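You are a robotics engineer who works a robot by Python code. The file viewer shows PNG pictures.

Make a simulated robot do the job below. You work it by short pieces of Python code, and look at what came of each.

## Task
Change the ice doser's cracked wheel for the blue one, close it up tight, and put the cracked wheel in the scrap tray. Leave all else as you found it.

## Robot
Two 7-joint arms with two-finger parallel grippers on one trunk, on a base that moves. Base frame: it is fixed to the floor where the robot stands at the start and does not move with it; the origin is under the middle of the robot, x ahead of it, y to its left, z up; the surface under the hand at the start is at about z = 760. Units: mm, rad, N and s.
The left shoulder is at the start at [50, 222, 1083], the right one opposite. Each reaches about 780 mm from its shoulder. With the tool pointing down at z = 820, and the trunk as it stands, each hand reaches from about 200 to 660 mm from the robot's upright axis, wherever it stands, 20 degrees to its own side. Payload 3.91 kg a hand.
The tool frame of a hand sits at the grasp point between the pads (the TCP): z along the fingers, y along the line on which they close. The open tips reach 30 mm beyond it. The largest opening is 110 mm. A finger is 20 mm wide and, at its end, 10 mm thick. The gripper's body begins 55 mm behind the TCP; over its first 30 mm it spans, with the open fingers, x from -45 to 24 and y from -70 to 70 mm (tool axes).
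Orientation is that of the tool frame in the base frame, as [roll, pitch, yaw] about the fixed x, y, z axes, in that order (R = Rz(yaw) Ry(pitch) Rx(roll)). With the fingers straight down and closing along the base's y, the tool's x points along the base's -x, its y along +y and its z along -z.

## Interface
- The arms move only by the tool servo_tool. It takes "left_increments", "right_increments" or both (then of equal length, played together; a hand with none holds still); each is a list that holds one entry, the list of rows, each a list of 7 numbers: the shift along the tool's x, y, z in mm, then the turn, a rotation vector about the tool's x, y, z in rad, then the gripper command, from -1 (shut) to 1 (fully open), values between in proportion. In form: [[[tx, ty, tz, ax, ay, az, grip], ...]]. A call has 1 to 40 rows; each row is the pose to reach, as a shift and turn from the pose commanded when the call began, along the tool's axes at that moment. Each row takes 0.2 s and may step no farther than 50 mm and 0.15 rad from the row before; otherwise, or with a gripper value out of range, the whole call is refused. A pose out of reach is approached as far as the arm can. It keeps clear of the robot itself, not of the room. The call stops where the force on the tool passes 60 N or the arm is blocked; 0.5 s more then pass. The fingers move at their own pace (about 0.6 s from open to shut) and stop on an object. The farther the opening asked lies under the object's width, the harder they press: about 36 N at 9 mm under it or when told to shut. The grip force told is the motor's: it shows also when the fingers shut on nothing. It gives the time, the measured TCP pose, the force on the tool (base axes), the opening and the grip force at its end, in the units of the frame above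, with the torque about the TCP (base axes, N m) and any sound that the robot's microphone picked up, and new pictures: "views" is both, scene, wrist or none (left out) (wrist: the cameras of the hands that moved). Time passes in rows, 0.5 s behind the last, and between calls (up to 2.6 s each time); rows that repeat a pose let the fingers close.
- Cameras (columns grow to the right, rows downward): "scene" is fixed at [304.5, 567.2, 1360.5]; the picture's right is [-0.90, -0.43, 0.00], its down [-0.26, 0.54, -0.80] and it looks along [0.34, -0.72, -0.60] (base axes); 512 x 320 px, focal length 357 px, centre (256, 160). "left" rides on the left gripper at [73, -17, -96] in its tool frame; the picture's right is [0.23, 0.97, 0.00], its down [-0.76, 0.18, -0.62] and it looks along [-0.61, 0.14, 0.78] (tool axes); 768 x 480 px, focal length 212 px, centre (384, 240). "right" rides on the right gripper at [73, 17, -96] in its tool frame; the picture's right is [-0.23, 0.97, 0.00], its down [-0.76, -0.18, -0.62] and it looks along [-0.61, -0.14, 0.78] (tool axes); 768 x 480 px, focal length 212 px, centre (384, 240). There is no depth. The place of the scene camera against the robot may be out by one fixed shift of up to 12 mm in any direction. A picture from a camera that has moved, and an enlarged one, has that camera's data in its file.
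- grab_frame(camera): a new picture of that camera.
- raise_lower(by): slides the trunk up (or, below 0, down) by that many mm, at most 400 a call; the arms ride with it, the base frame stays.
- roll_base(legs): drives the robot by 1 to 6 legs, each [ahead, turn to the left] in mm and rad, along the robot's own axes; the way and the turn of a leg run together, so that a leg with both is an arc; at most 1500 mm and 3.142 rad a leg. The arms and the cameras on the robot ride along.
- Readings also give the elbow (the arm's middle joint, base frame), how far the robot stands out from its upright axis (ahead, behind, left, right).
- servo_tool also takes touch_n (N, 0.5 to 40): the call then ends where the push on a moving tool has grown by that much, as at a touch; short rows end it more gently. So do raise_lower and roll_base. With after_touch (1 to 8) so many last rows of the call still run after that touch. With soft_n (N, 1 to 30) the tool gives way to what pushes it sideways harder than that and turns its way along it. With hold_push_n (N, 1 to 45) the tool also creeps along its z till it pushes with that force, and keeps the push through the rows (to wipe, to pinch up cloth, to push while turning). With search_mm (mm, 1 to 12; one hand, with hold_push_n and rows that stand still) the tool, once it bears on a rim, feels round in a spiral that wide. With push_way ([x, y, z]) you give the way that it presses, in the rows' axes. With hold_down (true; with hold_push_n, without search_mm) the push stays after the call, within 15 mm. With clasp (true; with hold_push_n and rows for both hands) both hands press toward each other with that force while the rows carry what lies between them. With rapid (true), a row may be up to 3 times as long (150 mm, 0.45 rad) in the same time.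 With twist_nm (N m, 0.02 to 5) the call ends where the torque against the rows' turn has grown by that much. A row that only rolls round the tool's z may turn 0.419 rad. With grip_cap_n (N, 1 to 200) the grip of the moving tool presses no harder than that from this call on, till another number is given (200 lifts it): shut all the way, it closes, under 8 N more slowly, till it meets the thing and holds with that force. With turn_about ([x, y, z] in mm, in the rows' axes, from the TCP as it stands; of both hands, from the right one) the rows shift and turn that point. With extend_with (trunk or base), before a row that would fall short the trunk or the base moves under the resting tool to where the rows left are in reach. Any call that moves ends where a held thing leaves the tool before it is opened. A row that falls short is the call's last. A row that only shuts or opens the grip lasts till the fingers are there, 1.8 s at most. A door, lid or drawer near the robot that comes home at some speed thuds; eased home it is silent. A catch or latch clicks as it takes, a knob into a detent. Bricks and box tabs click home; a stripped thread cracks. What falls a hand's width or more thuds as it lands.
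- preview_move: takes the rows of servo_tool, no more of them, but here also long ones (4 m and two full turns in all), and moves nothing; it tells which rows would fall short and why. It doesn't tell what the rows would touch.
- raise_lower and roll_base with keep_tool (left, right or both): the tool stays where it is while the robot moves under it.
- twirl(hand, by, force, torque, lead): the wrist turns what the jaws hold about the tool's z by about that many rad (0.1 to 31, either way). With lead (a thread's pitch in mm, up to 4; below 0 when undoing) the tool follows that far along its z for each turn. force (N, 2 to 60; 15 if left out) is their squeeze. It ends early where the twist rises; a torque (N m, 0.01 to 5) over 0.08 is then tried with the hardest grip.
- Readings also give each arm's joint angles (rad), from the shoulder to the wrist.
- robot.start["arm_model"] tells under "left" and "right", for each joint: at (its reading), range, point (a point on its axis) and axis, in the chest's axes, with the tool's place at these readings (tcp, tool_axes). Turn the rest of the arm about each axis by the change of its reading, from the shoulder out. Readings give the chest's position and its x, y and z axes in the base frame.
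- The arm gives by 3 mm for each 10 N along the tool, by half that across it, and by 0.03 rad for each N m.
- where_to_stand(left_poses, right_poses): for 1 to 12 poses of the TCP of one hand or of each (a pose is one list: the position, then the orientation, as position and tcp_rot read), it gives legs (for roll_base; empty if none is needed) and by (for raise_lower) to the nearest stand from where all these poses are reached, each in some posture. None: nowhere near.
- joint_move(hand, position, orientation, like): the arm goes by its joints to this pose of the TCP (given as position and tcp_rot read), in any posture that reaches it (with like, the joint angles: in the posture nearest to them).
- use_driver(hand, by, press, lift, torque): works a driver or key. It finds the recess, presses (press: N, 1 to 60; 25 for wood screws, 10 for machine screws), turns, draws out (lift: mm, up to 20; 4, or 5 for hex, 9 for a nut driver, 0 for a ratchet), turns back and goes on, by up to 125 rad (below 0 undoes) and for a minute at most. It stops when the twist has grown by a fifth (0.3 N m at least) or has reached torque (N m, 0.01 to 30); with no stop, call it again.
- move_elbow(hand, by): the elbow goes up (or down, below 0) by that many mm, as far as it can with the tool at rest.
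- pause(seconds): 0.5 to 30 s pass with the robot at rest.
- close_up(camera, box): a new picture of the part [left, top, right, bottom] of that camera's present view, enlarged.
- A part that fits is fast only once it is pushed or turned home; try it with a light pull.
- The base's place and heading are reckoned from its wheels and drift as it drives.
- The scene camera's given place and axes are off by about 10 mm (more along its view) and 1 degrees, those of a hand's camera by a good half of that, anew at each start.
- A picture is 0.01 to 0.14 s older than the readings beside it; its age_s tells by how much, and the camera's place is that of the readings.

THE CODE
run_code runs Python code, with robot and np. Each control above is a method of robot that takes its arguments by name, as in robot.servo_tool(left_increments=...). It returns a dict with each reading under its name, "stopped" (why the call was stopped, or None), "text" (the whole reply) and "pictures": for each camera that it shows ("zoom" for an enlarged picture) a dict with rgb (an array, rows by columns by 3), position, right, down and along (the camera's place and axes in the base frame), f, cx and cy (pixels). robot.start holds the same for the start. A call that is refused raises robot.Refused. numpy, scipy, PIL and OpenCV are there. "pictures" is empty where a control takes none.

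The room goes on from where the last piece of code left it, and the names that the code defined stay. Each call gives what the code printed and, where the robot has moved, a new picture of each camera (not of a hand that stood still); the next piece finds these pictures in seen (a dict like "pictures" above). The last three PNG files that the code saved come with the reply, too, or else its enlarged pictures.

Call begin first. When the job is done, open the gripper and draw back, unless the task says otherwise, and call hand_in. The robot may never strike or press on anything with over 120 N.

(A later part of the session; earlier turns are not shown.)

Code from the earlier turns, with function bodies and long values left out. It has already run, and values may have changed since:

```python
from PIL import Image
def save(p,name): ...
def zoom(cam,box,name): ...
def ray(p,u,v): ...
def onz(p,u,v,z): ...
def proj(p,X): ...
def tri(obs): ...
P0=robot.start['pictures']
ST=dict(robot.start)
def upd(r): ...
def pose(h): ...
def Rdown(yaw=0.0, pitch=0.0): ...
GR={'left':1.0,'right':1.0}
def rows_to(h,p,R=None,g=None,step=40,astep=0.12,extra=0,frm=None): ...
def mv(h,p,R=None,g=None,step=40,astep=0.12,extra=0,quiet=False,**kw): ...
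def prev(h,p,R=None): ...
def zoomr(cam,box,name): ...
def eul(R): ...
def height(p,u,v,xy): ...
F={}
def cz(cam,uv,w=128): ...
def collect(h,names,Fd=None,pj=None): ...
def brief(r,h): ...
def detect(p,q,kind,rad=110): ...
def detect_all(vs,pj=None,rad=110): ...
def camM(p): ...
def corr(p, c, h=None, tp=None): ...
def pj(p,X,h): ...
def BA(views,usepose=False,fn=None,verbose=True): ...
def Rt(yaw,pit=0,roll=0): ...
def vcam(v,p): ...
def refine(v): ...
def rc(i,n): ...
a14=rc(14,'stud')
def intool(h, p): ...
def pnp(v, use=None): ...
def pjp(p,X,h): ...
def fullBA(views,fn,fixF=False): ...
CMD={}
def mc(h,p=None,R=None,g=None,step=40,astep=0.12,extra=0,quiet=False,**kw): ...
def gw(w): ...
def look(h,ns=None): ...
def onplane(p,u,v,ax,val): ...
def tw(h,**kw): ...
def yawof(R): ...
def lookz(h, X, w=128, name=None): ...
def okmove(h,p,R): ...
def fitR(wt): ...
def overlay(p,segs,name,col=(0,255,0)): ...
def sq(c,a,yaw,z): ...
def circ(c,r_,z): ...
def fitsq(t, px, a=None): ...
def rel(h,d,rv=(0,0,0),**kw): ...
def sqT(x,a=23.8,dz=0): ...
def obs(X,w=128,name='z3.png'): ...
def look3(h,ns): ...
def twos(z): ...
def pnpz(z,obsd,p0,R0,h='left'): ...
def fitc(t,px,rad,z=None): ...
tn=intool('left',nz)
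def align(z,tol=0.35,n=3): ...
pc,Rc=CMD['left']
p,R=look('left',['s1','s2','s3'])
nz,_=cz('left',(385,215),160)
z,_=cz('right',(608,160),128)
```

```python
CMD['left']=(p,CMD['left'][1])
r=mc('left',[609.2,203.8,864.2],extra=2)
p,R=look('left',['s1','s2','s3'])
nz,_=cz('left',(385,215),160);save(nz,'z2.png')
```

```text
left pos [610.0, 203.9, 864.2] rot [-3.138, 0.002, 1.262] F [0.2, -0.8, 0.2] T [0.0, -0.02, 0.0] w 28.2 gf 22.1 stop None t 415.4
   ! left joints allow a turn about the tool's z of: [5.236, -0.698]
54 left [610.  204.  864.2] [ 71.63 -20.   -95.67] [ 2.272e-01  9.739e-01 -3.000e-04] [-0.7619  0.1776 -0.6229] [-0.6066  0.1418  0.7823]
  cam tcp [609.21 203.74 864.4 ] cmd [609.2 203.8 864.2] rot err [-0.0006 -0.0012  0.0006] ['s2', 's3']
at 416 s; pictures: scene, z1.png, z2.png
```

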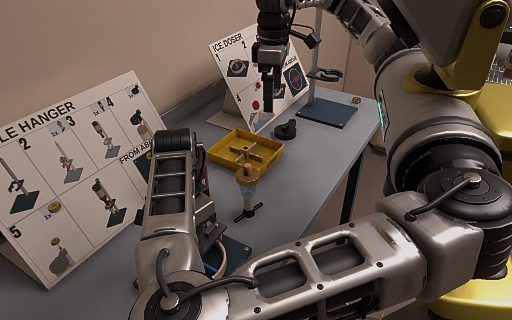

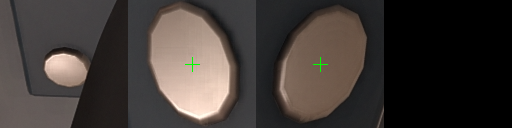

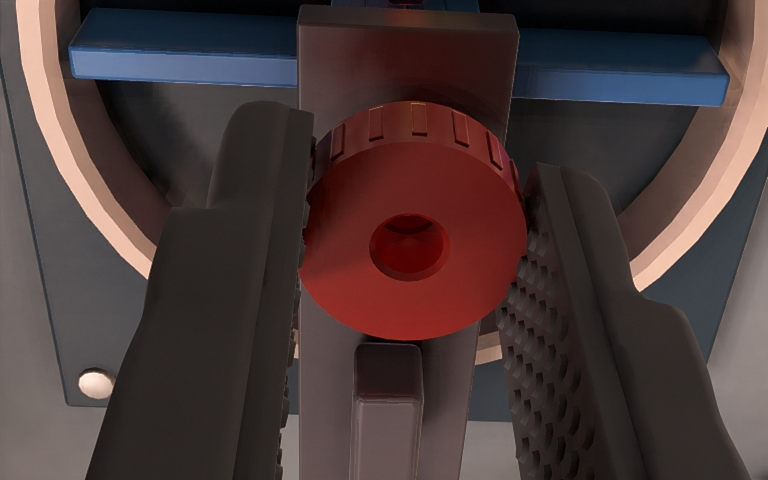

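```python
r=mc('left',[609.1,203.85,849],step=0.6,touch_n=5)
p,R=look('left',['s1','s2','s3']);print(ST['left_mean force'],ST['left_torque'])
nz,_=cz('left',(385,215),160);save(nz,'z2.png')
z,_=cz('right',(608,160),128);save(z,'z3.png')
```

```text
CMD reset
left pos [608.8, 203.5, 854.4] rot [-3.138, 0.004, 1.26] F [-0.7, 0.1, -0.2] T [-0.08, 0.01, -0.02] w 28.2 gf 22.0 stop stopped in row 24 (left hand): the force on the tool changed by as much as was asked; the commanded pose now lies on the row's line, as far along as the tool got t 421.8
   ! left joints allow a turn about the tool's z of: [5.236, -0.698]
   ! stopped in row 24 (left hand): the force on the tool changed by as much as was asked; the commanded pose now lies on the row's line, as far along as the tool got
55 left [608.7 203.5 854.4] [ 74.25 -19.33 -93.95] [ 2.260e-01  9.741e-01 -5.000e-04] [-0.7623  0.1765 -0.6226] [-0.6064  0.1412  0.7825]
  cam tcp [609.22 203.96 853.83] cmd [608.8 203.5 854.4] rot err [-0.0004 -0.0012  0.0009] ['s2', 's3']
[1.78, 0.65, 0.3] [-0.07, -0.02, -0.04]
at 423 s; pictures: scene, left, z1.png, z2.png, z3.png
```

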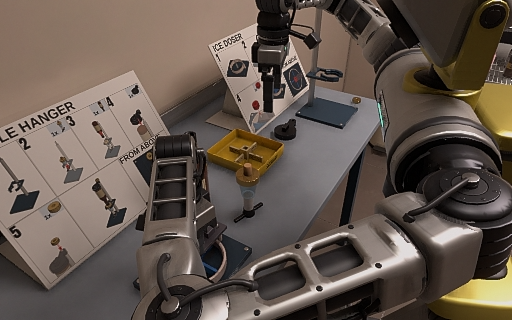

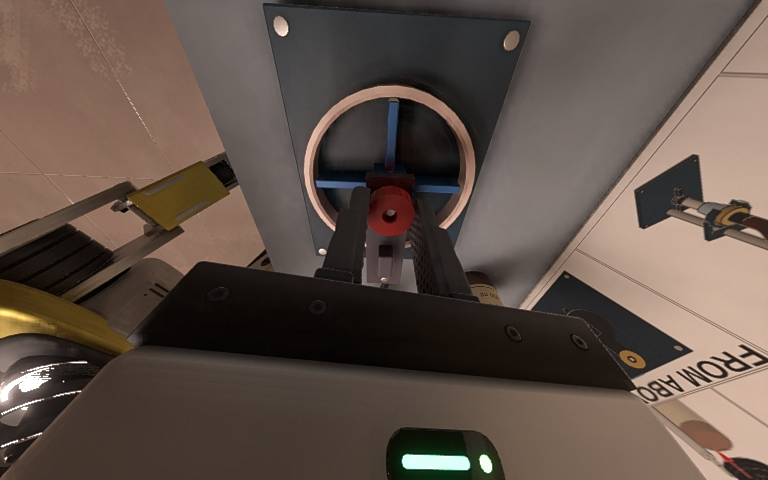

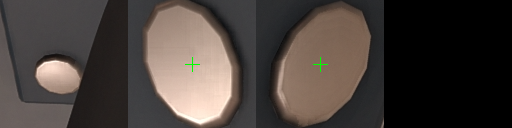

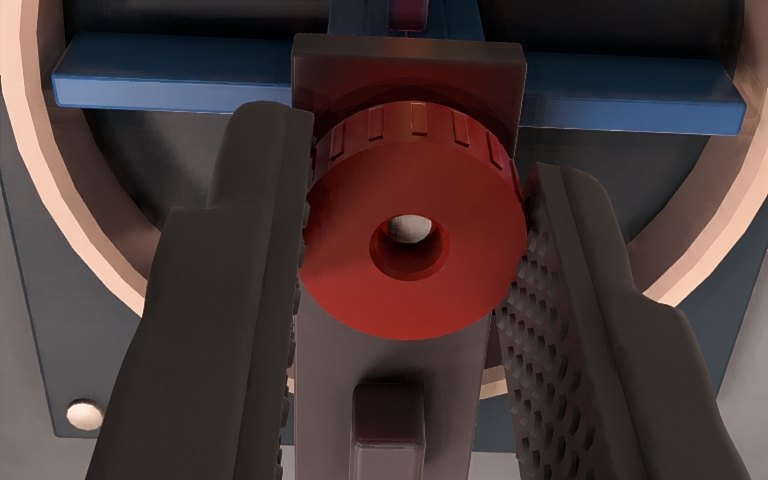

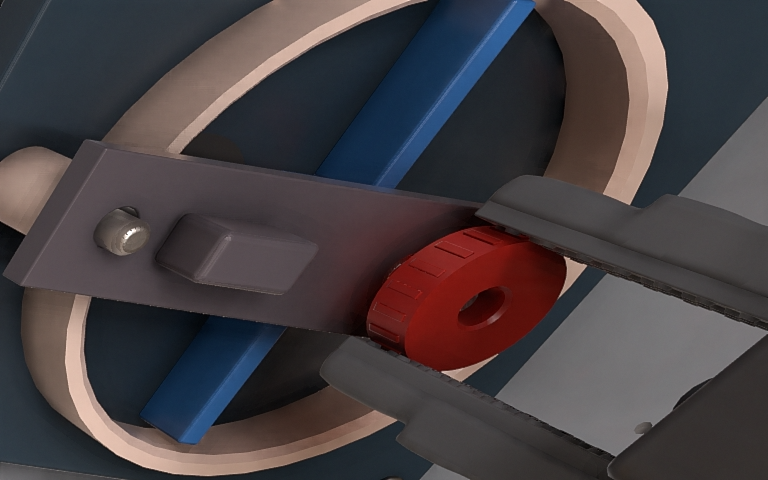

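```python
def spin(h,ang,lead=0,da=0.15,g=-1,**kw):
    n=int(np.ceil(abs(ang)/da))
    rows=[[0,0,lead*ang*k/n/(2*np.pi),0,0,ang*k/n,g] for k in range(1,n+1)]
    r=upd(robot.servo_tool(**{h+'_increments':[rows]},views='none',**kw));brief(r,h);CMD[h]=pose(h);return r
r=spin('left',4.6,hold_push_n=4,twist_nm=0.2)
p,R=look('left',['s1','s2','s3','s4']);print(ST['left_mean force'],ST['left_torque'])
nz,_=cz('left',(385,215),160);save(nz,'z2.png')
```

```text
left pos [608.4, 204.2, 853.4] rot [3.14, 0.002, 2.951] F [1.9, 1.5, 2.7] T [0.04, -0.02, 0.0] w 28.2 gf 21.5 stop None t 429.4
   ! left joints allow a turn about the tool's z of: [0.524, -5.411]
56 left [608.4 204.2 853.4] [ 73.83 -16.38 -95.12] [2.262e-01 9.740e-01 1.000e-04] [-0.7621  0.1772 -0.6227] [-0.6066  0.1409  0.7825]
  cam tcp [609.01 203.97 852.5 ] cmd [608.4 204.2 853.4] rot err [-0.0008 -0.0013 -0.002 ] ['s1', 's2', 's4']
[2.48, 1.3, 2.48] [0.02, -0.09, 0.04]
at 430 s; pictures: scene, left, z1.png, z2.png
```

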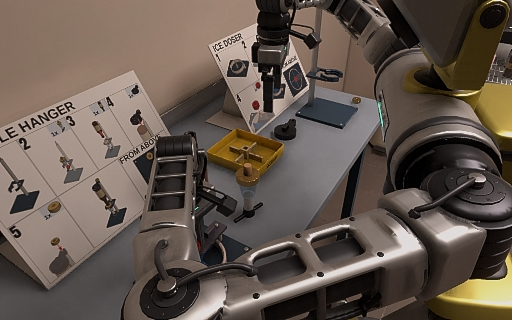

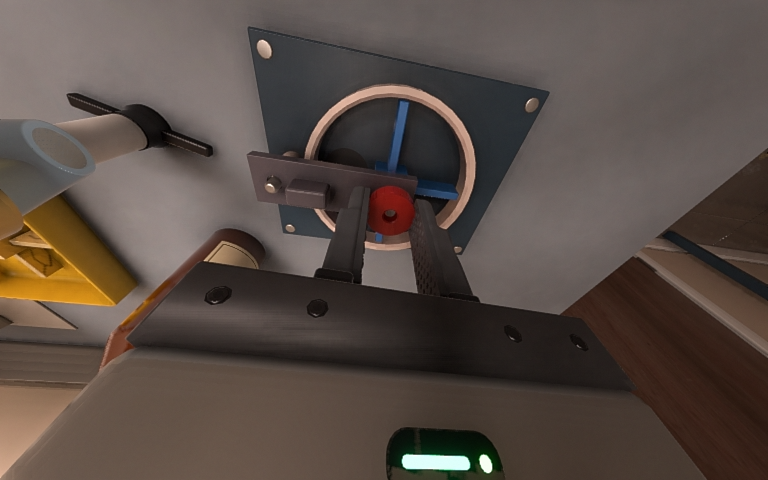

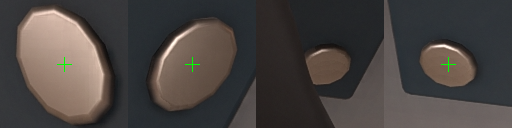

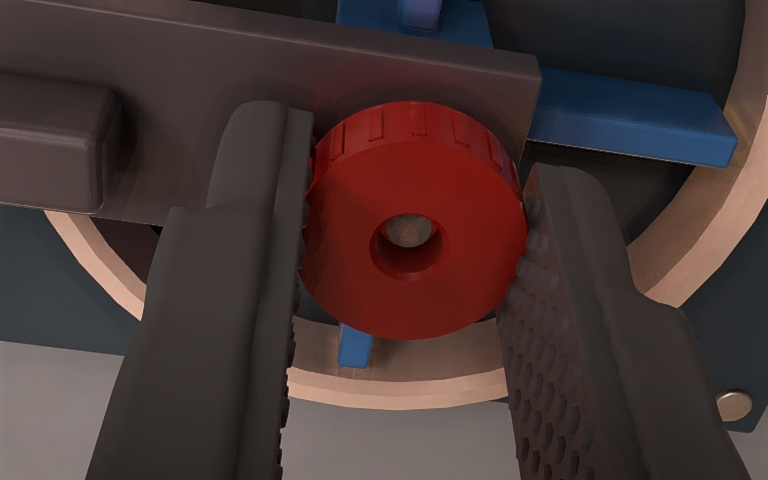

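```python
r=tw('left',by=12.5,force=15,lead=1.25)
GR['left']=gw(44.7)
p,R=look('left',['s1','s2','s3','s4'])
nz,_=cz('left',(385,215),160);tn=intool('left',nz)
overlay(tn,[circ([0,0],15,17.1),circ([0,0],5,17.1)],'z2.png')
```

```text
left pos [607.6, 204.2, 849.2] rot [3.131, -0.002, 3.007] F [0.3, -0.4, -0.8] T [0.0, -0.02, -0.02] w 44.5 gf 0.2 stop None t 475.4
   ! fingers rolled: 12.497
   ! strokes: 5
{'fingers rolled': 12.497, 'strokes': 5}
57 left [607.6 204.2 849.2] [ 72.75 -16.88 -96.04] [0.2279 0.9737 0.001 ] [-0.7618  0.179  -0.6225] [-0.6063  0.1411  0.7826]
  cam tcp [609.04 203.88 850.22] cmd [607.6 204.2 849.2] rot err [-0.0007 -0.0003  0.0011] ['s1', 's2', 's4']
at 476 s; pictures: scene, left, z1.png, z2.png
```

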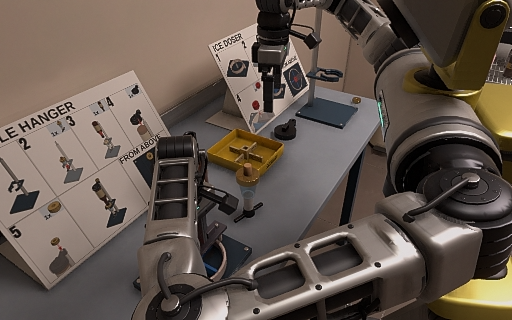

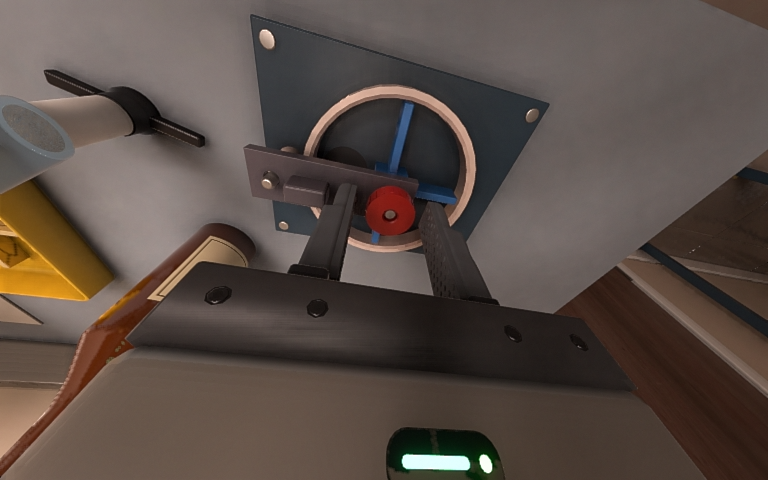

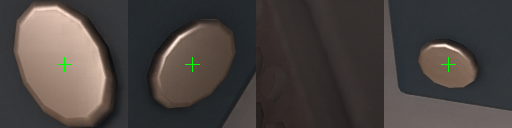

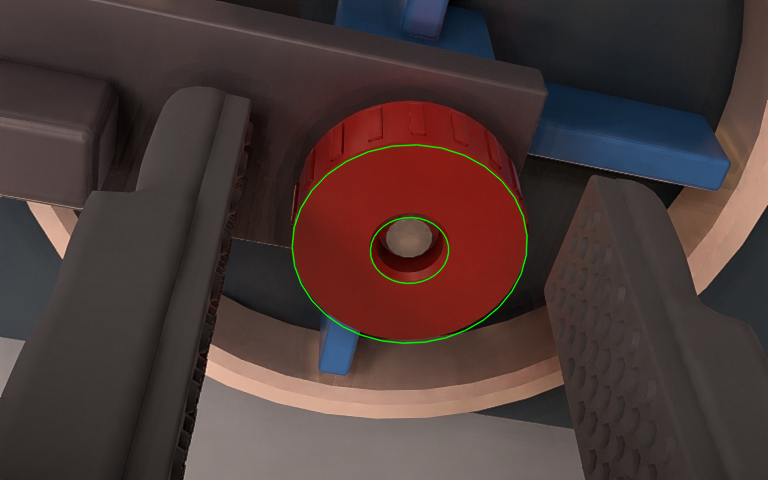

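```python
r=tw('left',by=17,force=15,lead=1.25)
p,R=look('left',['s1','s2','s3','s4'])
nz,_=cz('left',(385,215),160);tn=intool('left',nz)
overlay(tn,[circ([0,0],15,17.1),circ([0,0],5,17.1)],'z2.png')
```

```text
left pos [609.7, 203.8, 849.7] rot [-3.14, -0.006, 1.022] F [-0.4, 0.4, 0.2] T [0.02, 0.0, 0.02] w 44.8 gf 0.0 stop it turns too hard, or the strokes slip, at about 0.69 N m t 530.9
   ! fingers rolled: 8.238
   ! strokes: 7
   ! stopped: it turns too hard, or the strokes slip, at about 0.69 N m
{'fingers rolled': 8.238, 'strokes': 7}
58 left [609.7 203.8 849.7] [ 73.35 -19.92 -95.03] [ 2.267e-01  9.740e-01 -4.000e-04] [-0.7611  0.1768 -0.6241] [-0.6077  0.1416  0.7814]
  cam tcp [609.44 203.71 849.8 ] cmd [609.7 203.8 849.7] rot err [0.     0.0002 0.0002] ['s2']
at 532 s; pictures: scene, left, z1.png, z2.png
```

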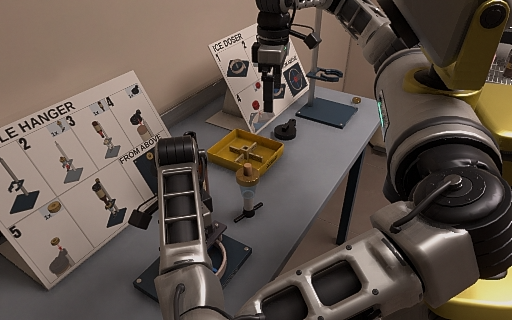

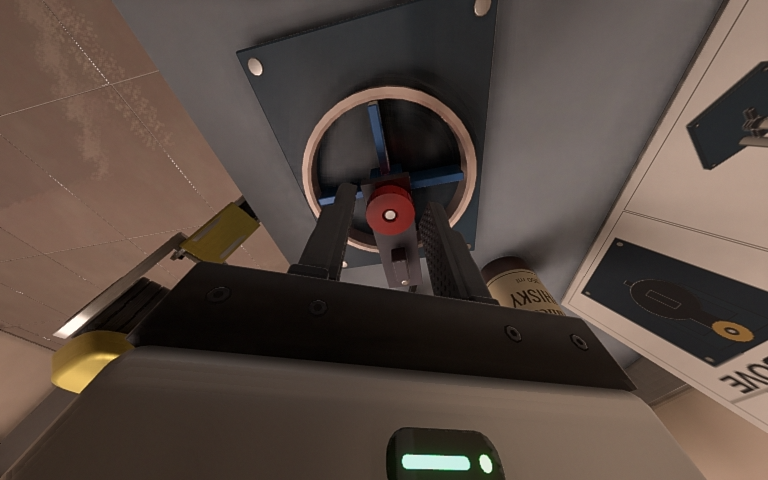

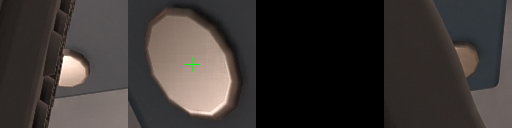

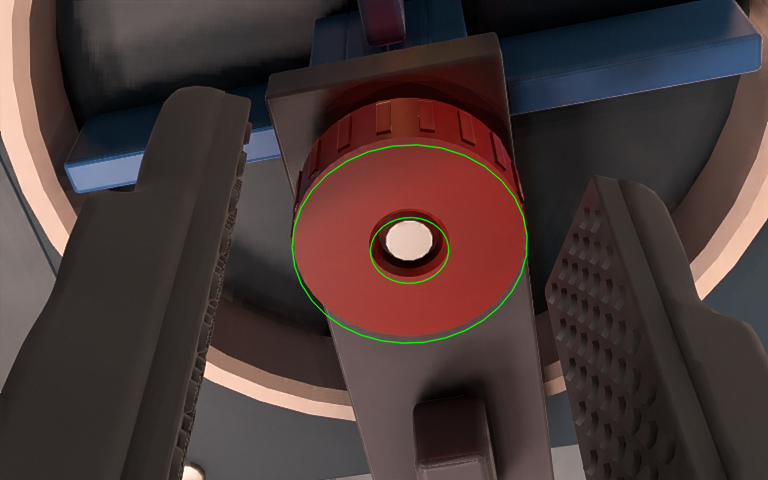

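```python
print(r['text'][-300:])
pc,Rc=CMD['left']
r=mc('left',pc+[0,0,-2.0],g=gw(44.7),extra=1)
r=mc('left',g=-1,extra=4,grip_cap_n=200)
y0=yawof(pose('left')[1])
for k in range(8):
    r=rel('left',[0,0,0],(0,0,0.008),extra=2,quiet=True)
    print(k,round(yawof(pose('left')[1])-y0,3),r['left_torque'],r['left_force'],[l for l in r['text'].split('\n') if 'sound' in l or 'heard' in l])
    if abs(r['left_torque'][2])>0.42:break
r=upd(robot.pause(seconds=1.5));print(r['left_torque'],r['left_tcp_rot'])
```

```text
1.0]
robot x, y, heading: [227.7, 1.2, 0.252]
stands out: [481.0, 293.0, 421.0, 531.0]
chest position: [227.8, 0.9, 1088.9]
chest axes: [[0.9687, 0.2484, 0.0], [-0.2484, 0.9687, 0.0], [0.0, 0.0, 1.0]]
fingers rolled: 8.238
strokes: 7
stopped: it turns too hard, or the strokes slip, at about 0.69 N m
left pos [608.6, 204.6, 847.1] rot [-3.14, -0.007, 1.021] F [0.0, -0.4, 0.6] T [0.01, -0.01, 0.0] w 44.8 gf 0.0 stop None t 532.3
   ! left joints allow a turn about the tool's z of: [4.887, -1.047]
left pos [609.3, 203.9, 848.3] rot [3.138, -0.005, 1.022] F [1.2, -1.8, -0.1] T [-0.01, -0.03, -0.03] w 28.8 gf 35.6 stop None t 533.7
   ! left joints allow a turn about the tool's z of: [4.887, -1.047]
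0 -0.002 [0.0, -0.02, 0.16] [3.6, -0.6, 0.7] []
1 -0.002 [-0.03, 0.02, 0.17] [2.8, 0.3, -0.1] []
2 -0.008 [0.01, 0.07, 0.29] [2.7, -0.4, 2.4] []
3 -0.018 [0.0, 0.08, 0.31] [2.6, 0.2, 2.8] []
4 -0.025 [0.0, 0.06, 0.27] [3.1, -0.4, 2.0] []
5 -0.032 [0.02, 0.12, 0.32] [3.2, -0.1, 2.0] []
6 -0.042 [-0.01, 0.01, 0.28] [2.9, 0.7, 2.3] []
7 -0.052 [-0.02, 0.01, 0.27] [2.7, 0.9, 2.8] []
[-0.02, -0.01, 0.29] [3.139, -0.007, 0.97]
at 541 s; pictures: scene, left
```

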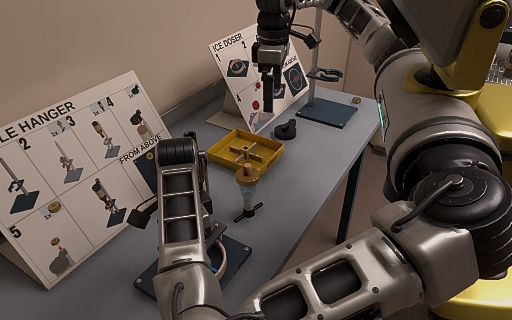

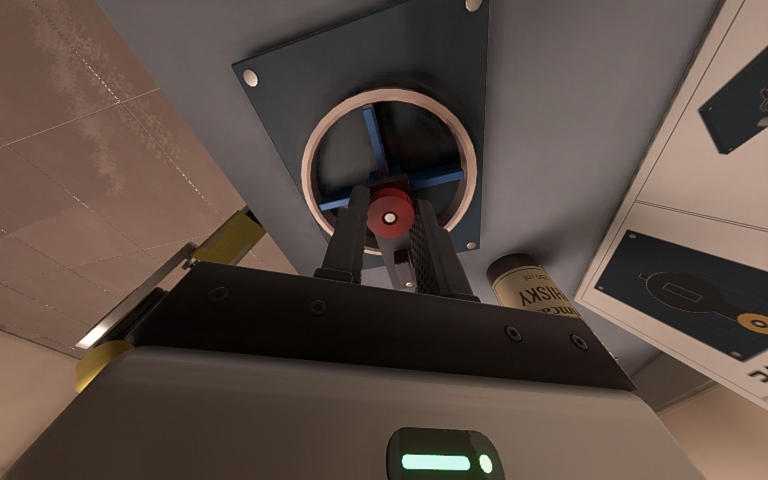

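```python
za,_=cz('left',(388,205),128);save(za,'z1.png')
for k in range(5):
    r=rel('left',[0,0,0],(0,0,0.02),extra=2,quiet=True)
    print(k,round(yawof(pose('left')[1])-y0,3),r['left_torque'],r['left_force'],r['left_gripper_width'],[l for l in r['text'].split('\n') if 'sound' in l or 'heard' in l])
    if abs(r['left_torque'][2])>0.45:break
zb_,_=cz('left',(388,205),128);save(zb_,'z2.png')
```

```text
0 -0.07 [0.03, 0.03, 0.22] [2.9, 0.9, 0.7] 28.8 []
1 -0.087 [0.0, 0.0, 0.34] [3.7, -1.1, 0.6] 28.8 []
2 -0.112 [0.03, -0.02, 0.29] [4.2, -0.1, 0.8] 28.5 []
3 -0.129 [0.04, -0.06, 0.27] [1.9, 2.1, 0.1] 28.5 []
4 -0.155 [0.05, -0.1, 0.23] [-0.9, 2.7, 0.7] 28.4 []
at 544 s; pictures: scene, left, z1.png, z2.png
```

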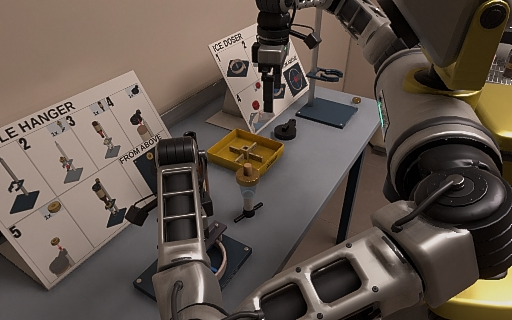

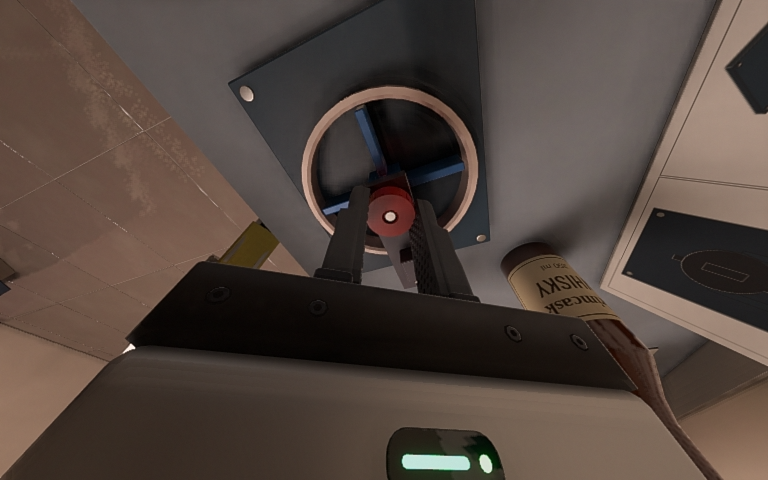

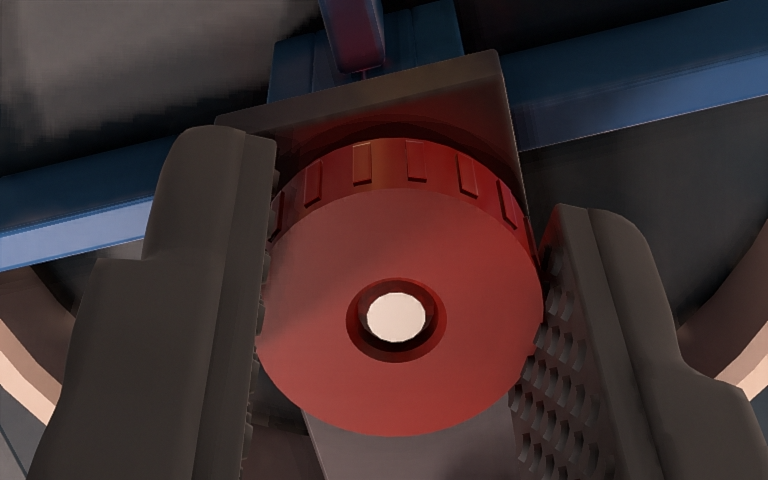

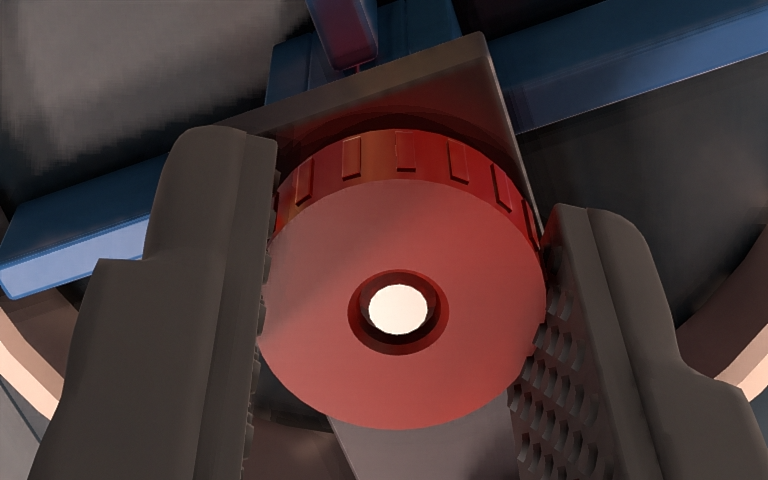

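```python
for k in range(10):
    r=rel('left',[0,0,0],(0,0,0.015),extra=2,quiet=True)
    print(k,round(yawof(pose('left')[1])-y0,3),r['left_torque'],r['left_force'],r['left_gripper_width'],[l for l in r['text'].split('\n') if 'sound' in l or 'heard' in l])
    if abs(r['left_torque'][2])>0.47:break
zc_,_=cz('left',(388,205),128);save(zc_,'z2.png')
```

```text
0 -0.164 [0.01, -0.02, 0.25] [-0.8, 0.0, 0.6] 28.4 []
1 -0.186 [-0.01, 0.0, 0.22] [0.6, 0.2, -0.2] 28.2 []
2 -0.201 [0.01, 0.0, 0.25] [-0.3, 1.0, 0.2] 28.5 []
3 -0.212 [-0.02, -0.03, 0.17] [0.6, 1.0, 0.6] 28.4 []
4 -0.231 [-0.01, 0.03, 0.21] [0.3, 0.3, -0.2] 28.4 []
5 -0.24 [0.0, 0.0, 0.28] [-3.2, 2.8, 0.9] 28.5 []
6 -0.258 [0.03, -0.01, 0.25] [1.5, 0.8, -0.7] 28.5 []
7 -0.273 [0.01, -0.01, 0.32] [-0.4, -1.0, 0.2] 28.4 []
8 -0.283 [-0.02, -0.04, 0.39] [0.2, -0.8, -2.6] 28.4 []
9 -0.299 [-0.03, 0.03, 0.44] [-1.1, 0.2, -0.2] 28.4 []
at 552 s; pictures: scene, left, z2.png
```

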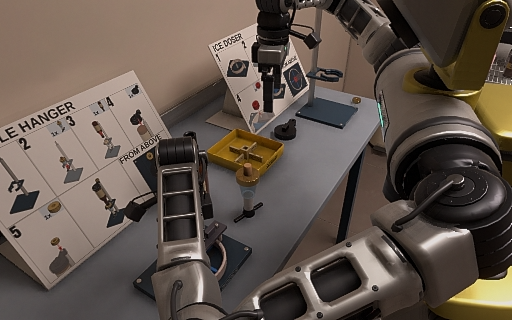

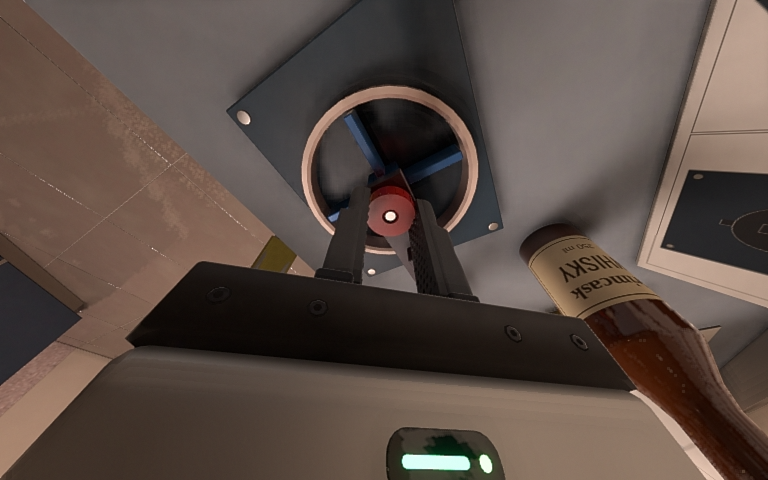

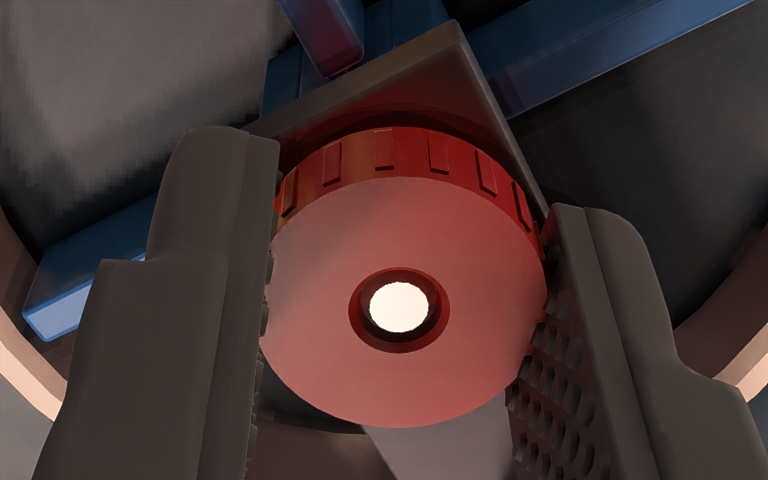

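```python
r=mc('left',g=gw(46),extra=3)
p,R=CMD['left']
r=mc('left',p+[0,0,55],step=10,quiet=True)
r=mc('left',[605,230,925],Rdown(2.0),g=1,quiet=True)
r=mc('left',[600,230,925],Rdown(0),quiet=True)
CMD['left']=pose('left')
r=mc('left',[560.3,226.4,902.3],Rdown(0,0.607),extra=1)
E1=lookz('left',[609,204,822],128)
segs=[circ(F['stud'],15,830.5),circ(F['stud'],15,818.5),circ(F['stud'],3,829.8),[[595.07,221.2,813.7],[626.6,217.4,813.7],[614,112.8,813.7],[582.9,116.3,813.7]]]
overlay(E1,segs,'z2.png');overlay(a14,segs,'z3.png')
```

```text
left pos [607.6, 203.5, 846.9] rot [-3.138, -0.006, 0.707] F [-0.1, 1.0, 0.6] T [0.0, -0.02, -0.04] w 46.3 gf 0.0 stop None t 553.9
   ! left joints allow a turn about the tool's z of: [4.712, -1.396]
left pos [559.1, 227.2, 903.2] rot [-3.141, 0.606, 3.138] F [-0.1, 1.1, 0.4] T [-0.01, 0.01, 0.02] w 109.9 gf 0.0 stop None t 564.7
   ! left joints allow a turn about the tool's z of: [1.222, -5.585]
59 left [559.2 227.  903.2] [ 74.93 -15.65 -94.74] [0.2256 0.9742 0.0026] [-0.7621  0.1782 -0.6225] [-0.6068  0.1384  0.7827]
  cam tcp [559.21 226.8  903.1 ] cmd [560.3 226.4 902.3] rot err [ 0.0011  0.003  -0.0017] ['s2']
at 566 s; pictures: scene, left, z1.png, z2.png, z3.png
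```

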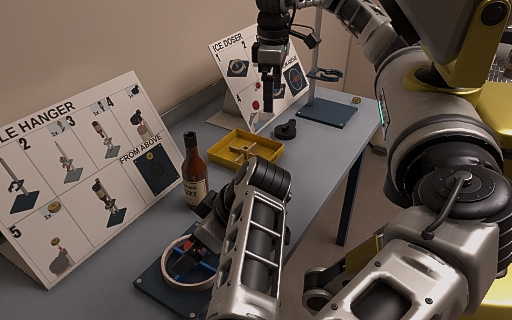

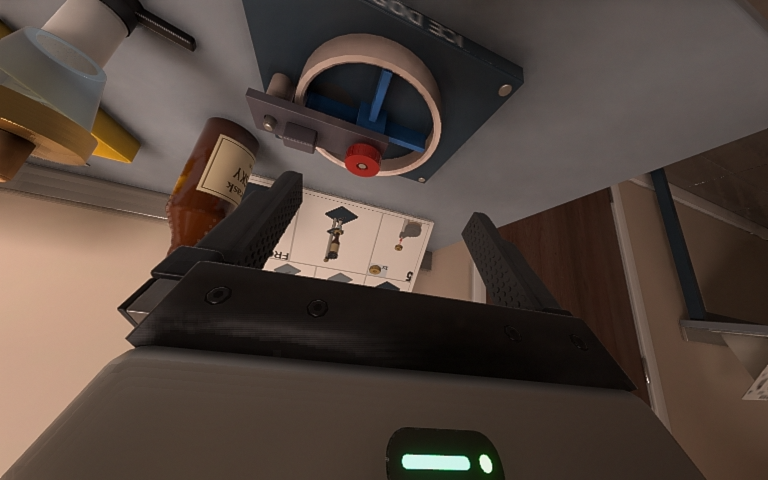

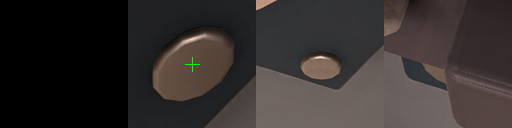

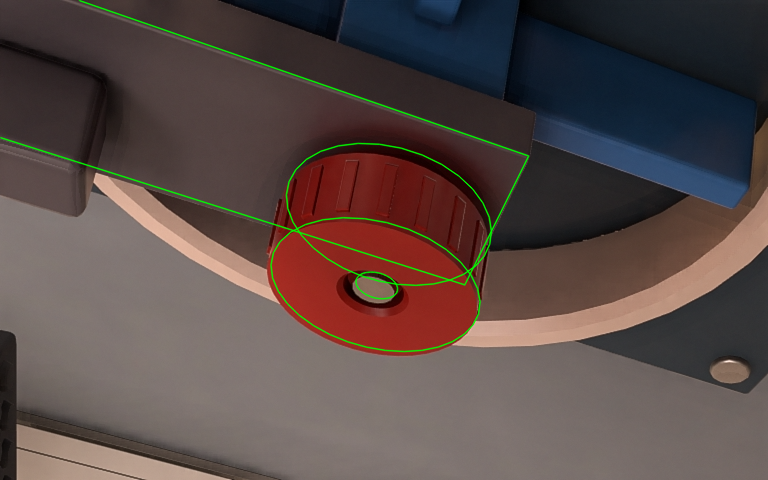

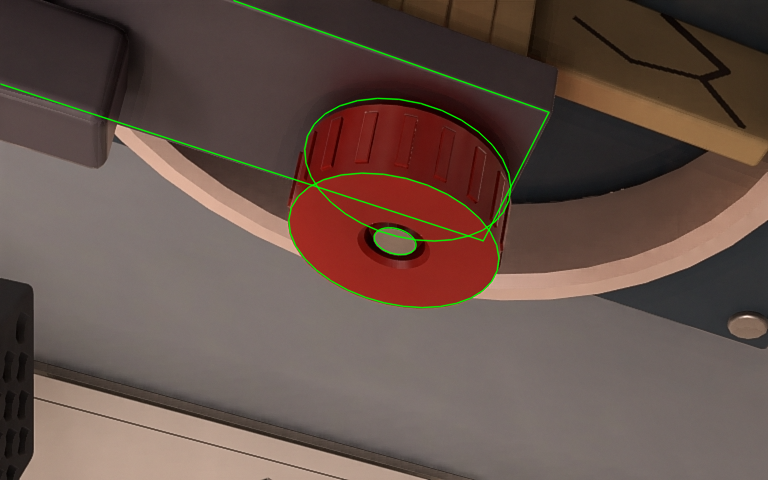

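```python
r=mc('left',[560,320,1010],Rdown(0.25),quiet=True)
fin=robot.grab_frame(camera='left')
zt_=zoom('right',[290,130,420,250],'z3.png')
r=upd(robot.roll_base(legs=[[0,-0.25],[-225,0]]))
print(r['stopped'],r['robot x, y, heading'],r['left_position'],r['right_position'],r['left_gripper_width'],r['right_gripper_width'])
now=robot.grab_frame(camera='scene')['pictures']['scene']
A=np.asarray(P0['scene']['rgb']).astype('uint8');B=np.asarray(now['rgb']).astype('uint8')
Image.fromarray(np.vstack([A,B])).resize((1024,1280),Image.LANCZOS).save('z1.png')
zd=zoom('scene',[120,200,270,320],'z2.png')
```

```text
None [4.9, 2.3, -0.007] [408.0, 227.8, 1009.2] [320.5, -213.9, 1021.5] 109.9 110.0
at 570 s; pictures: scene, right, left, z3.png, z1.png, z2.png
```

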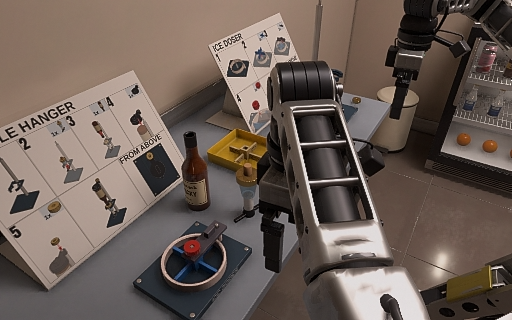

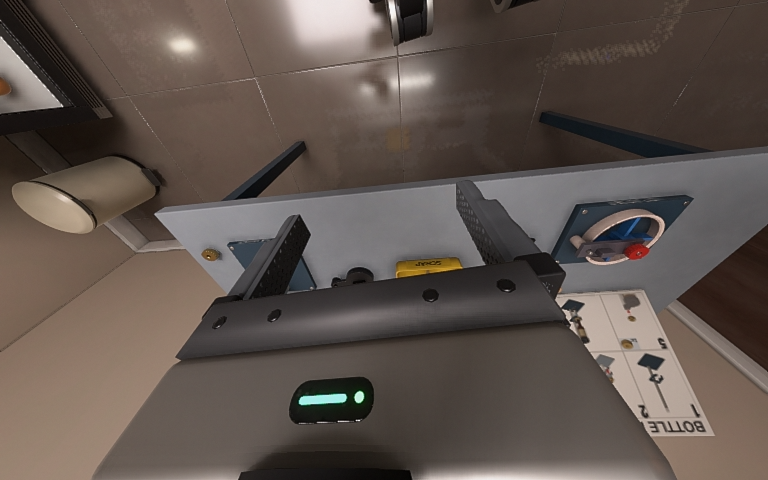

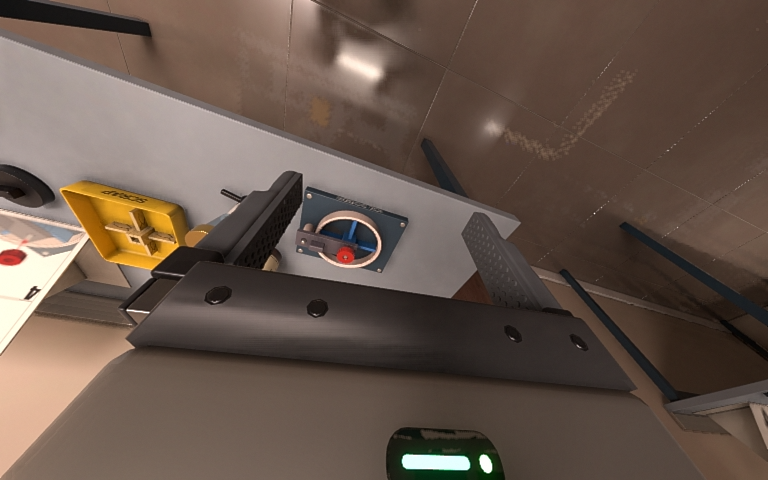

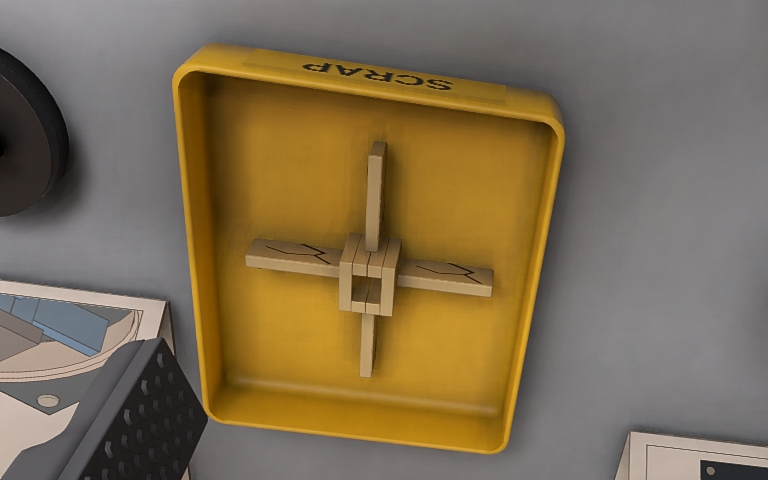

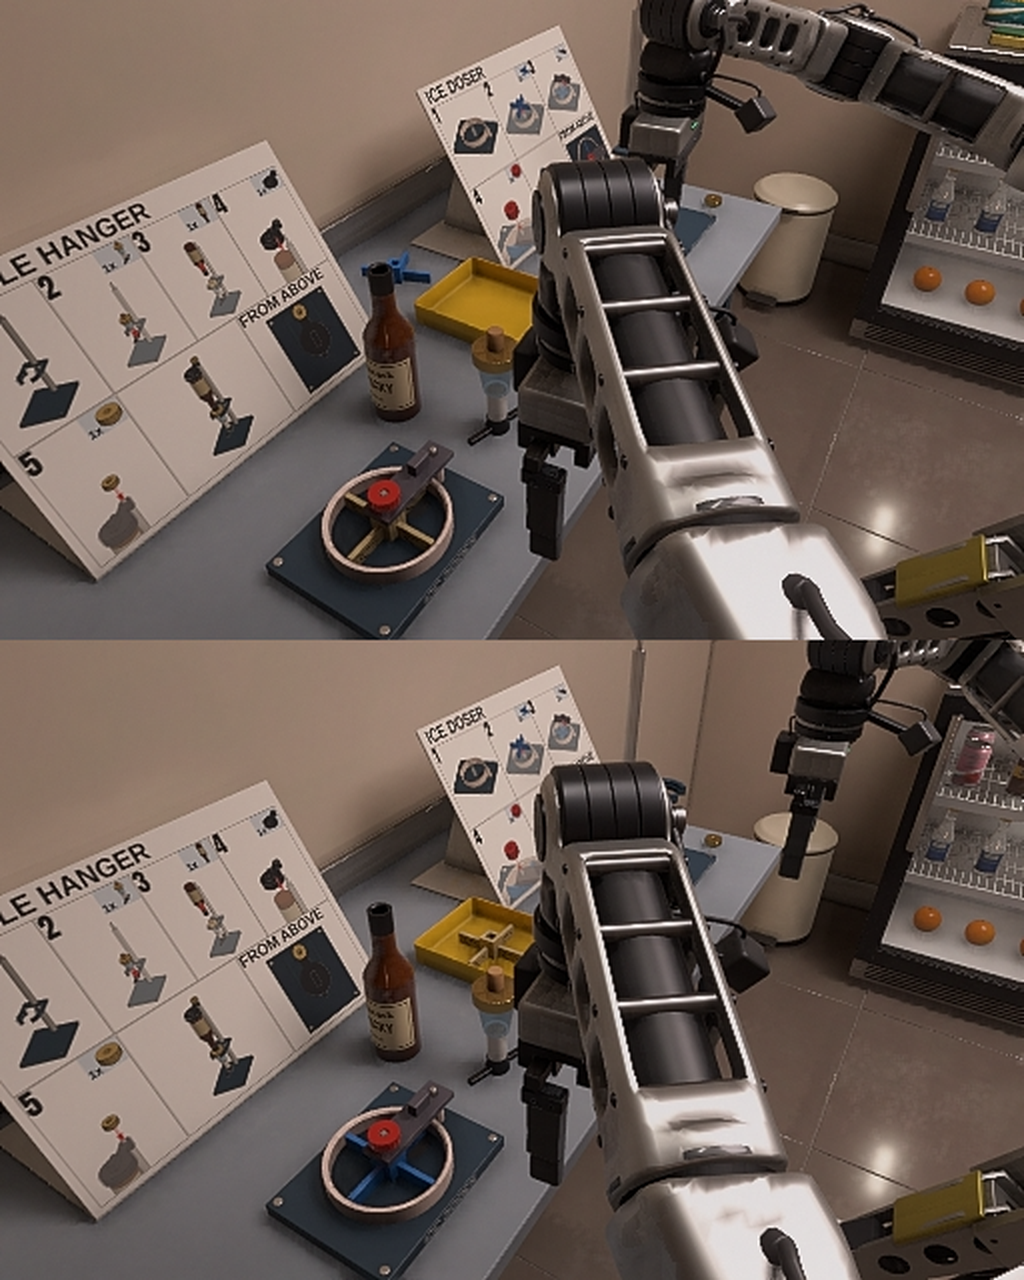

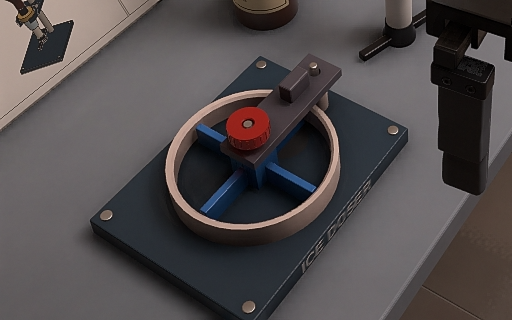

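Request:
hand_in()

```text
Handed in.
```

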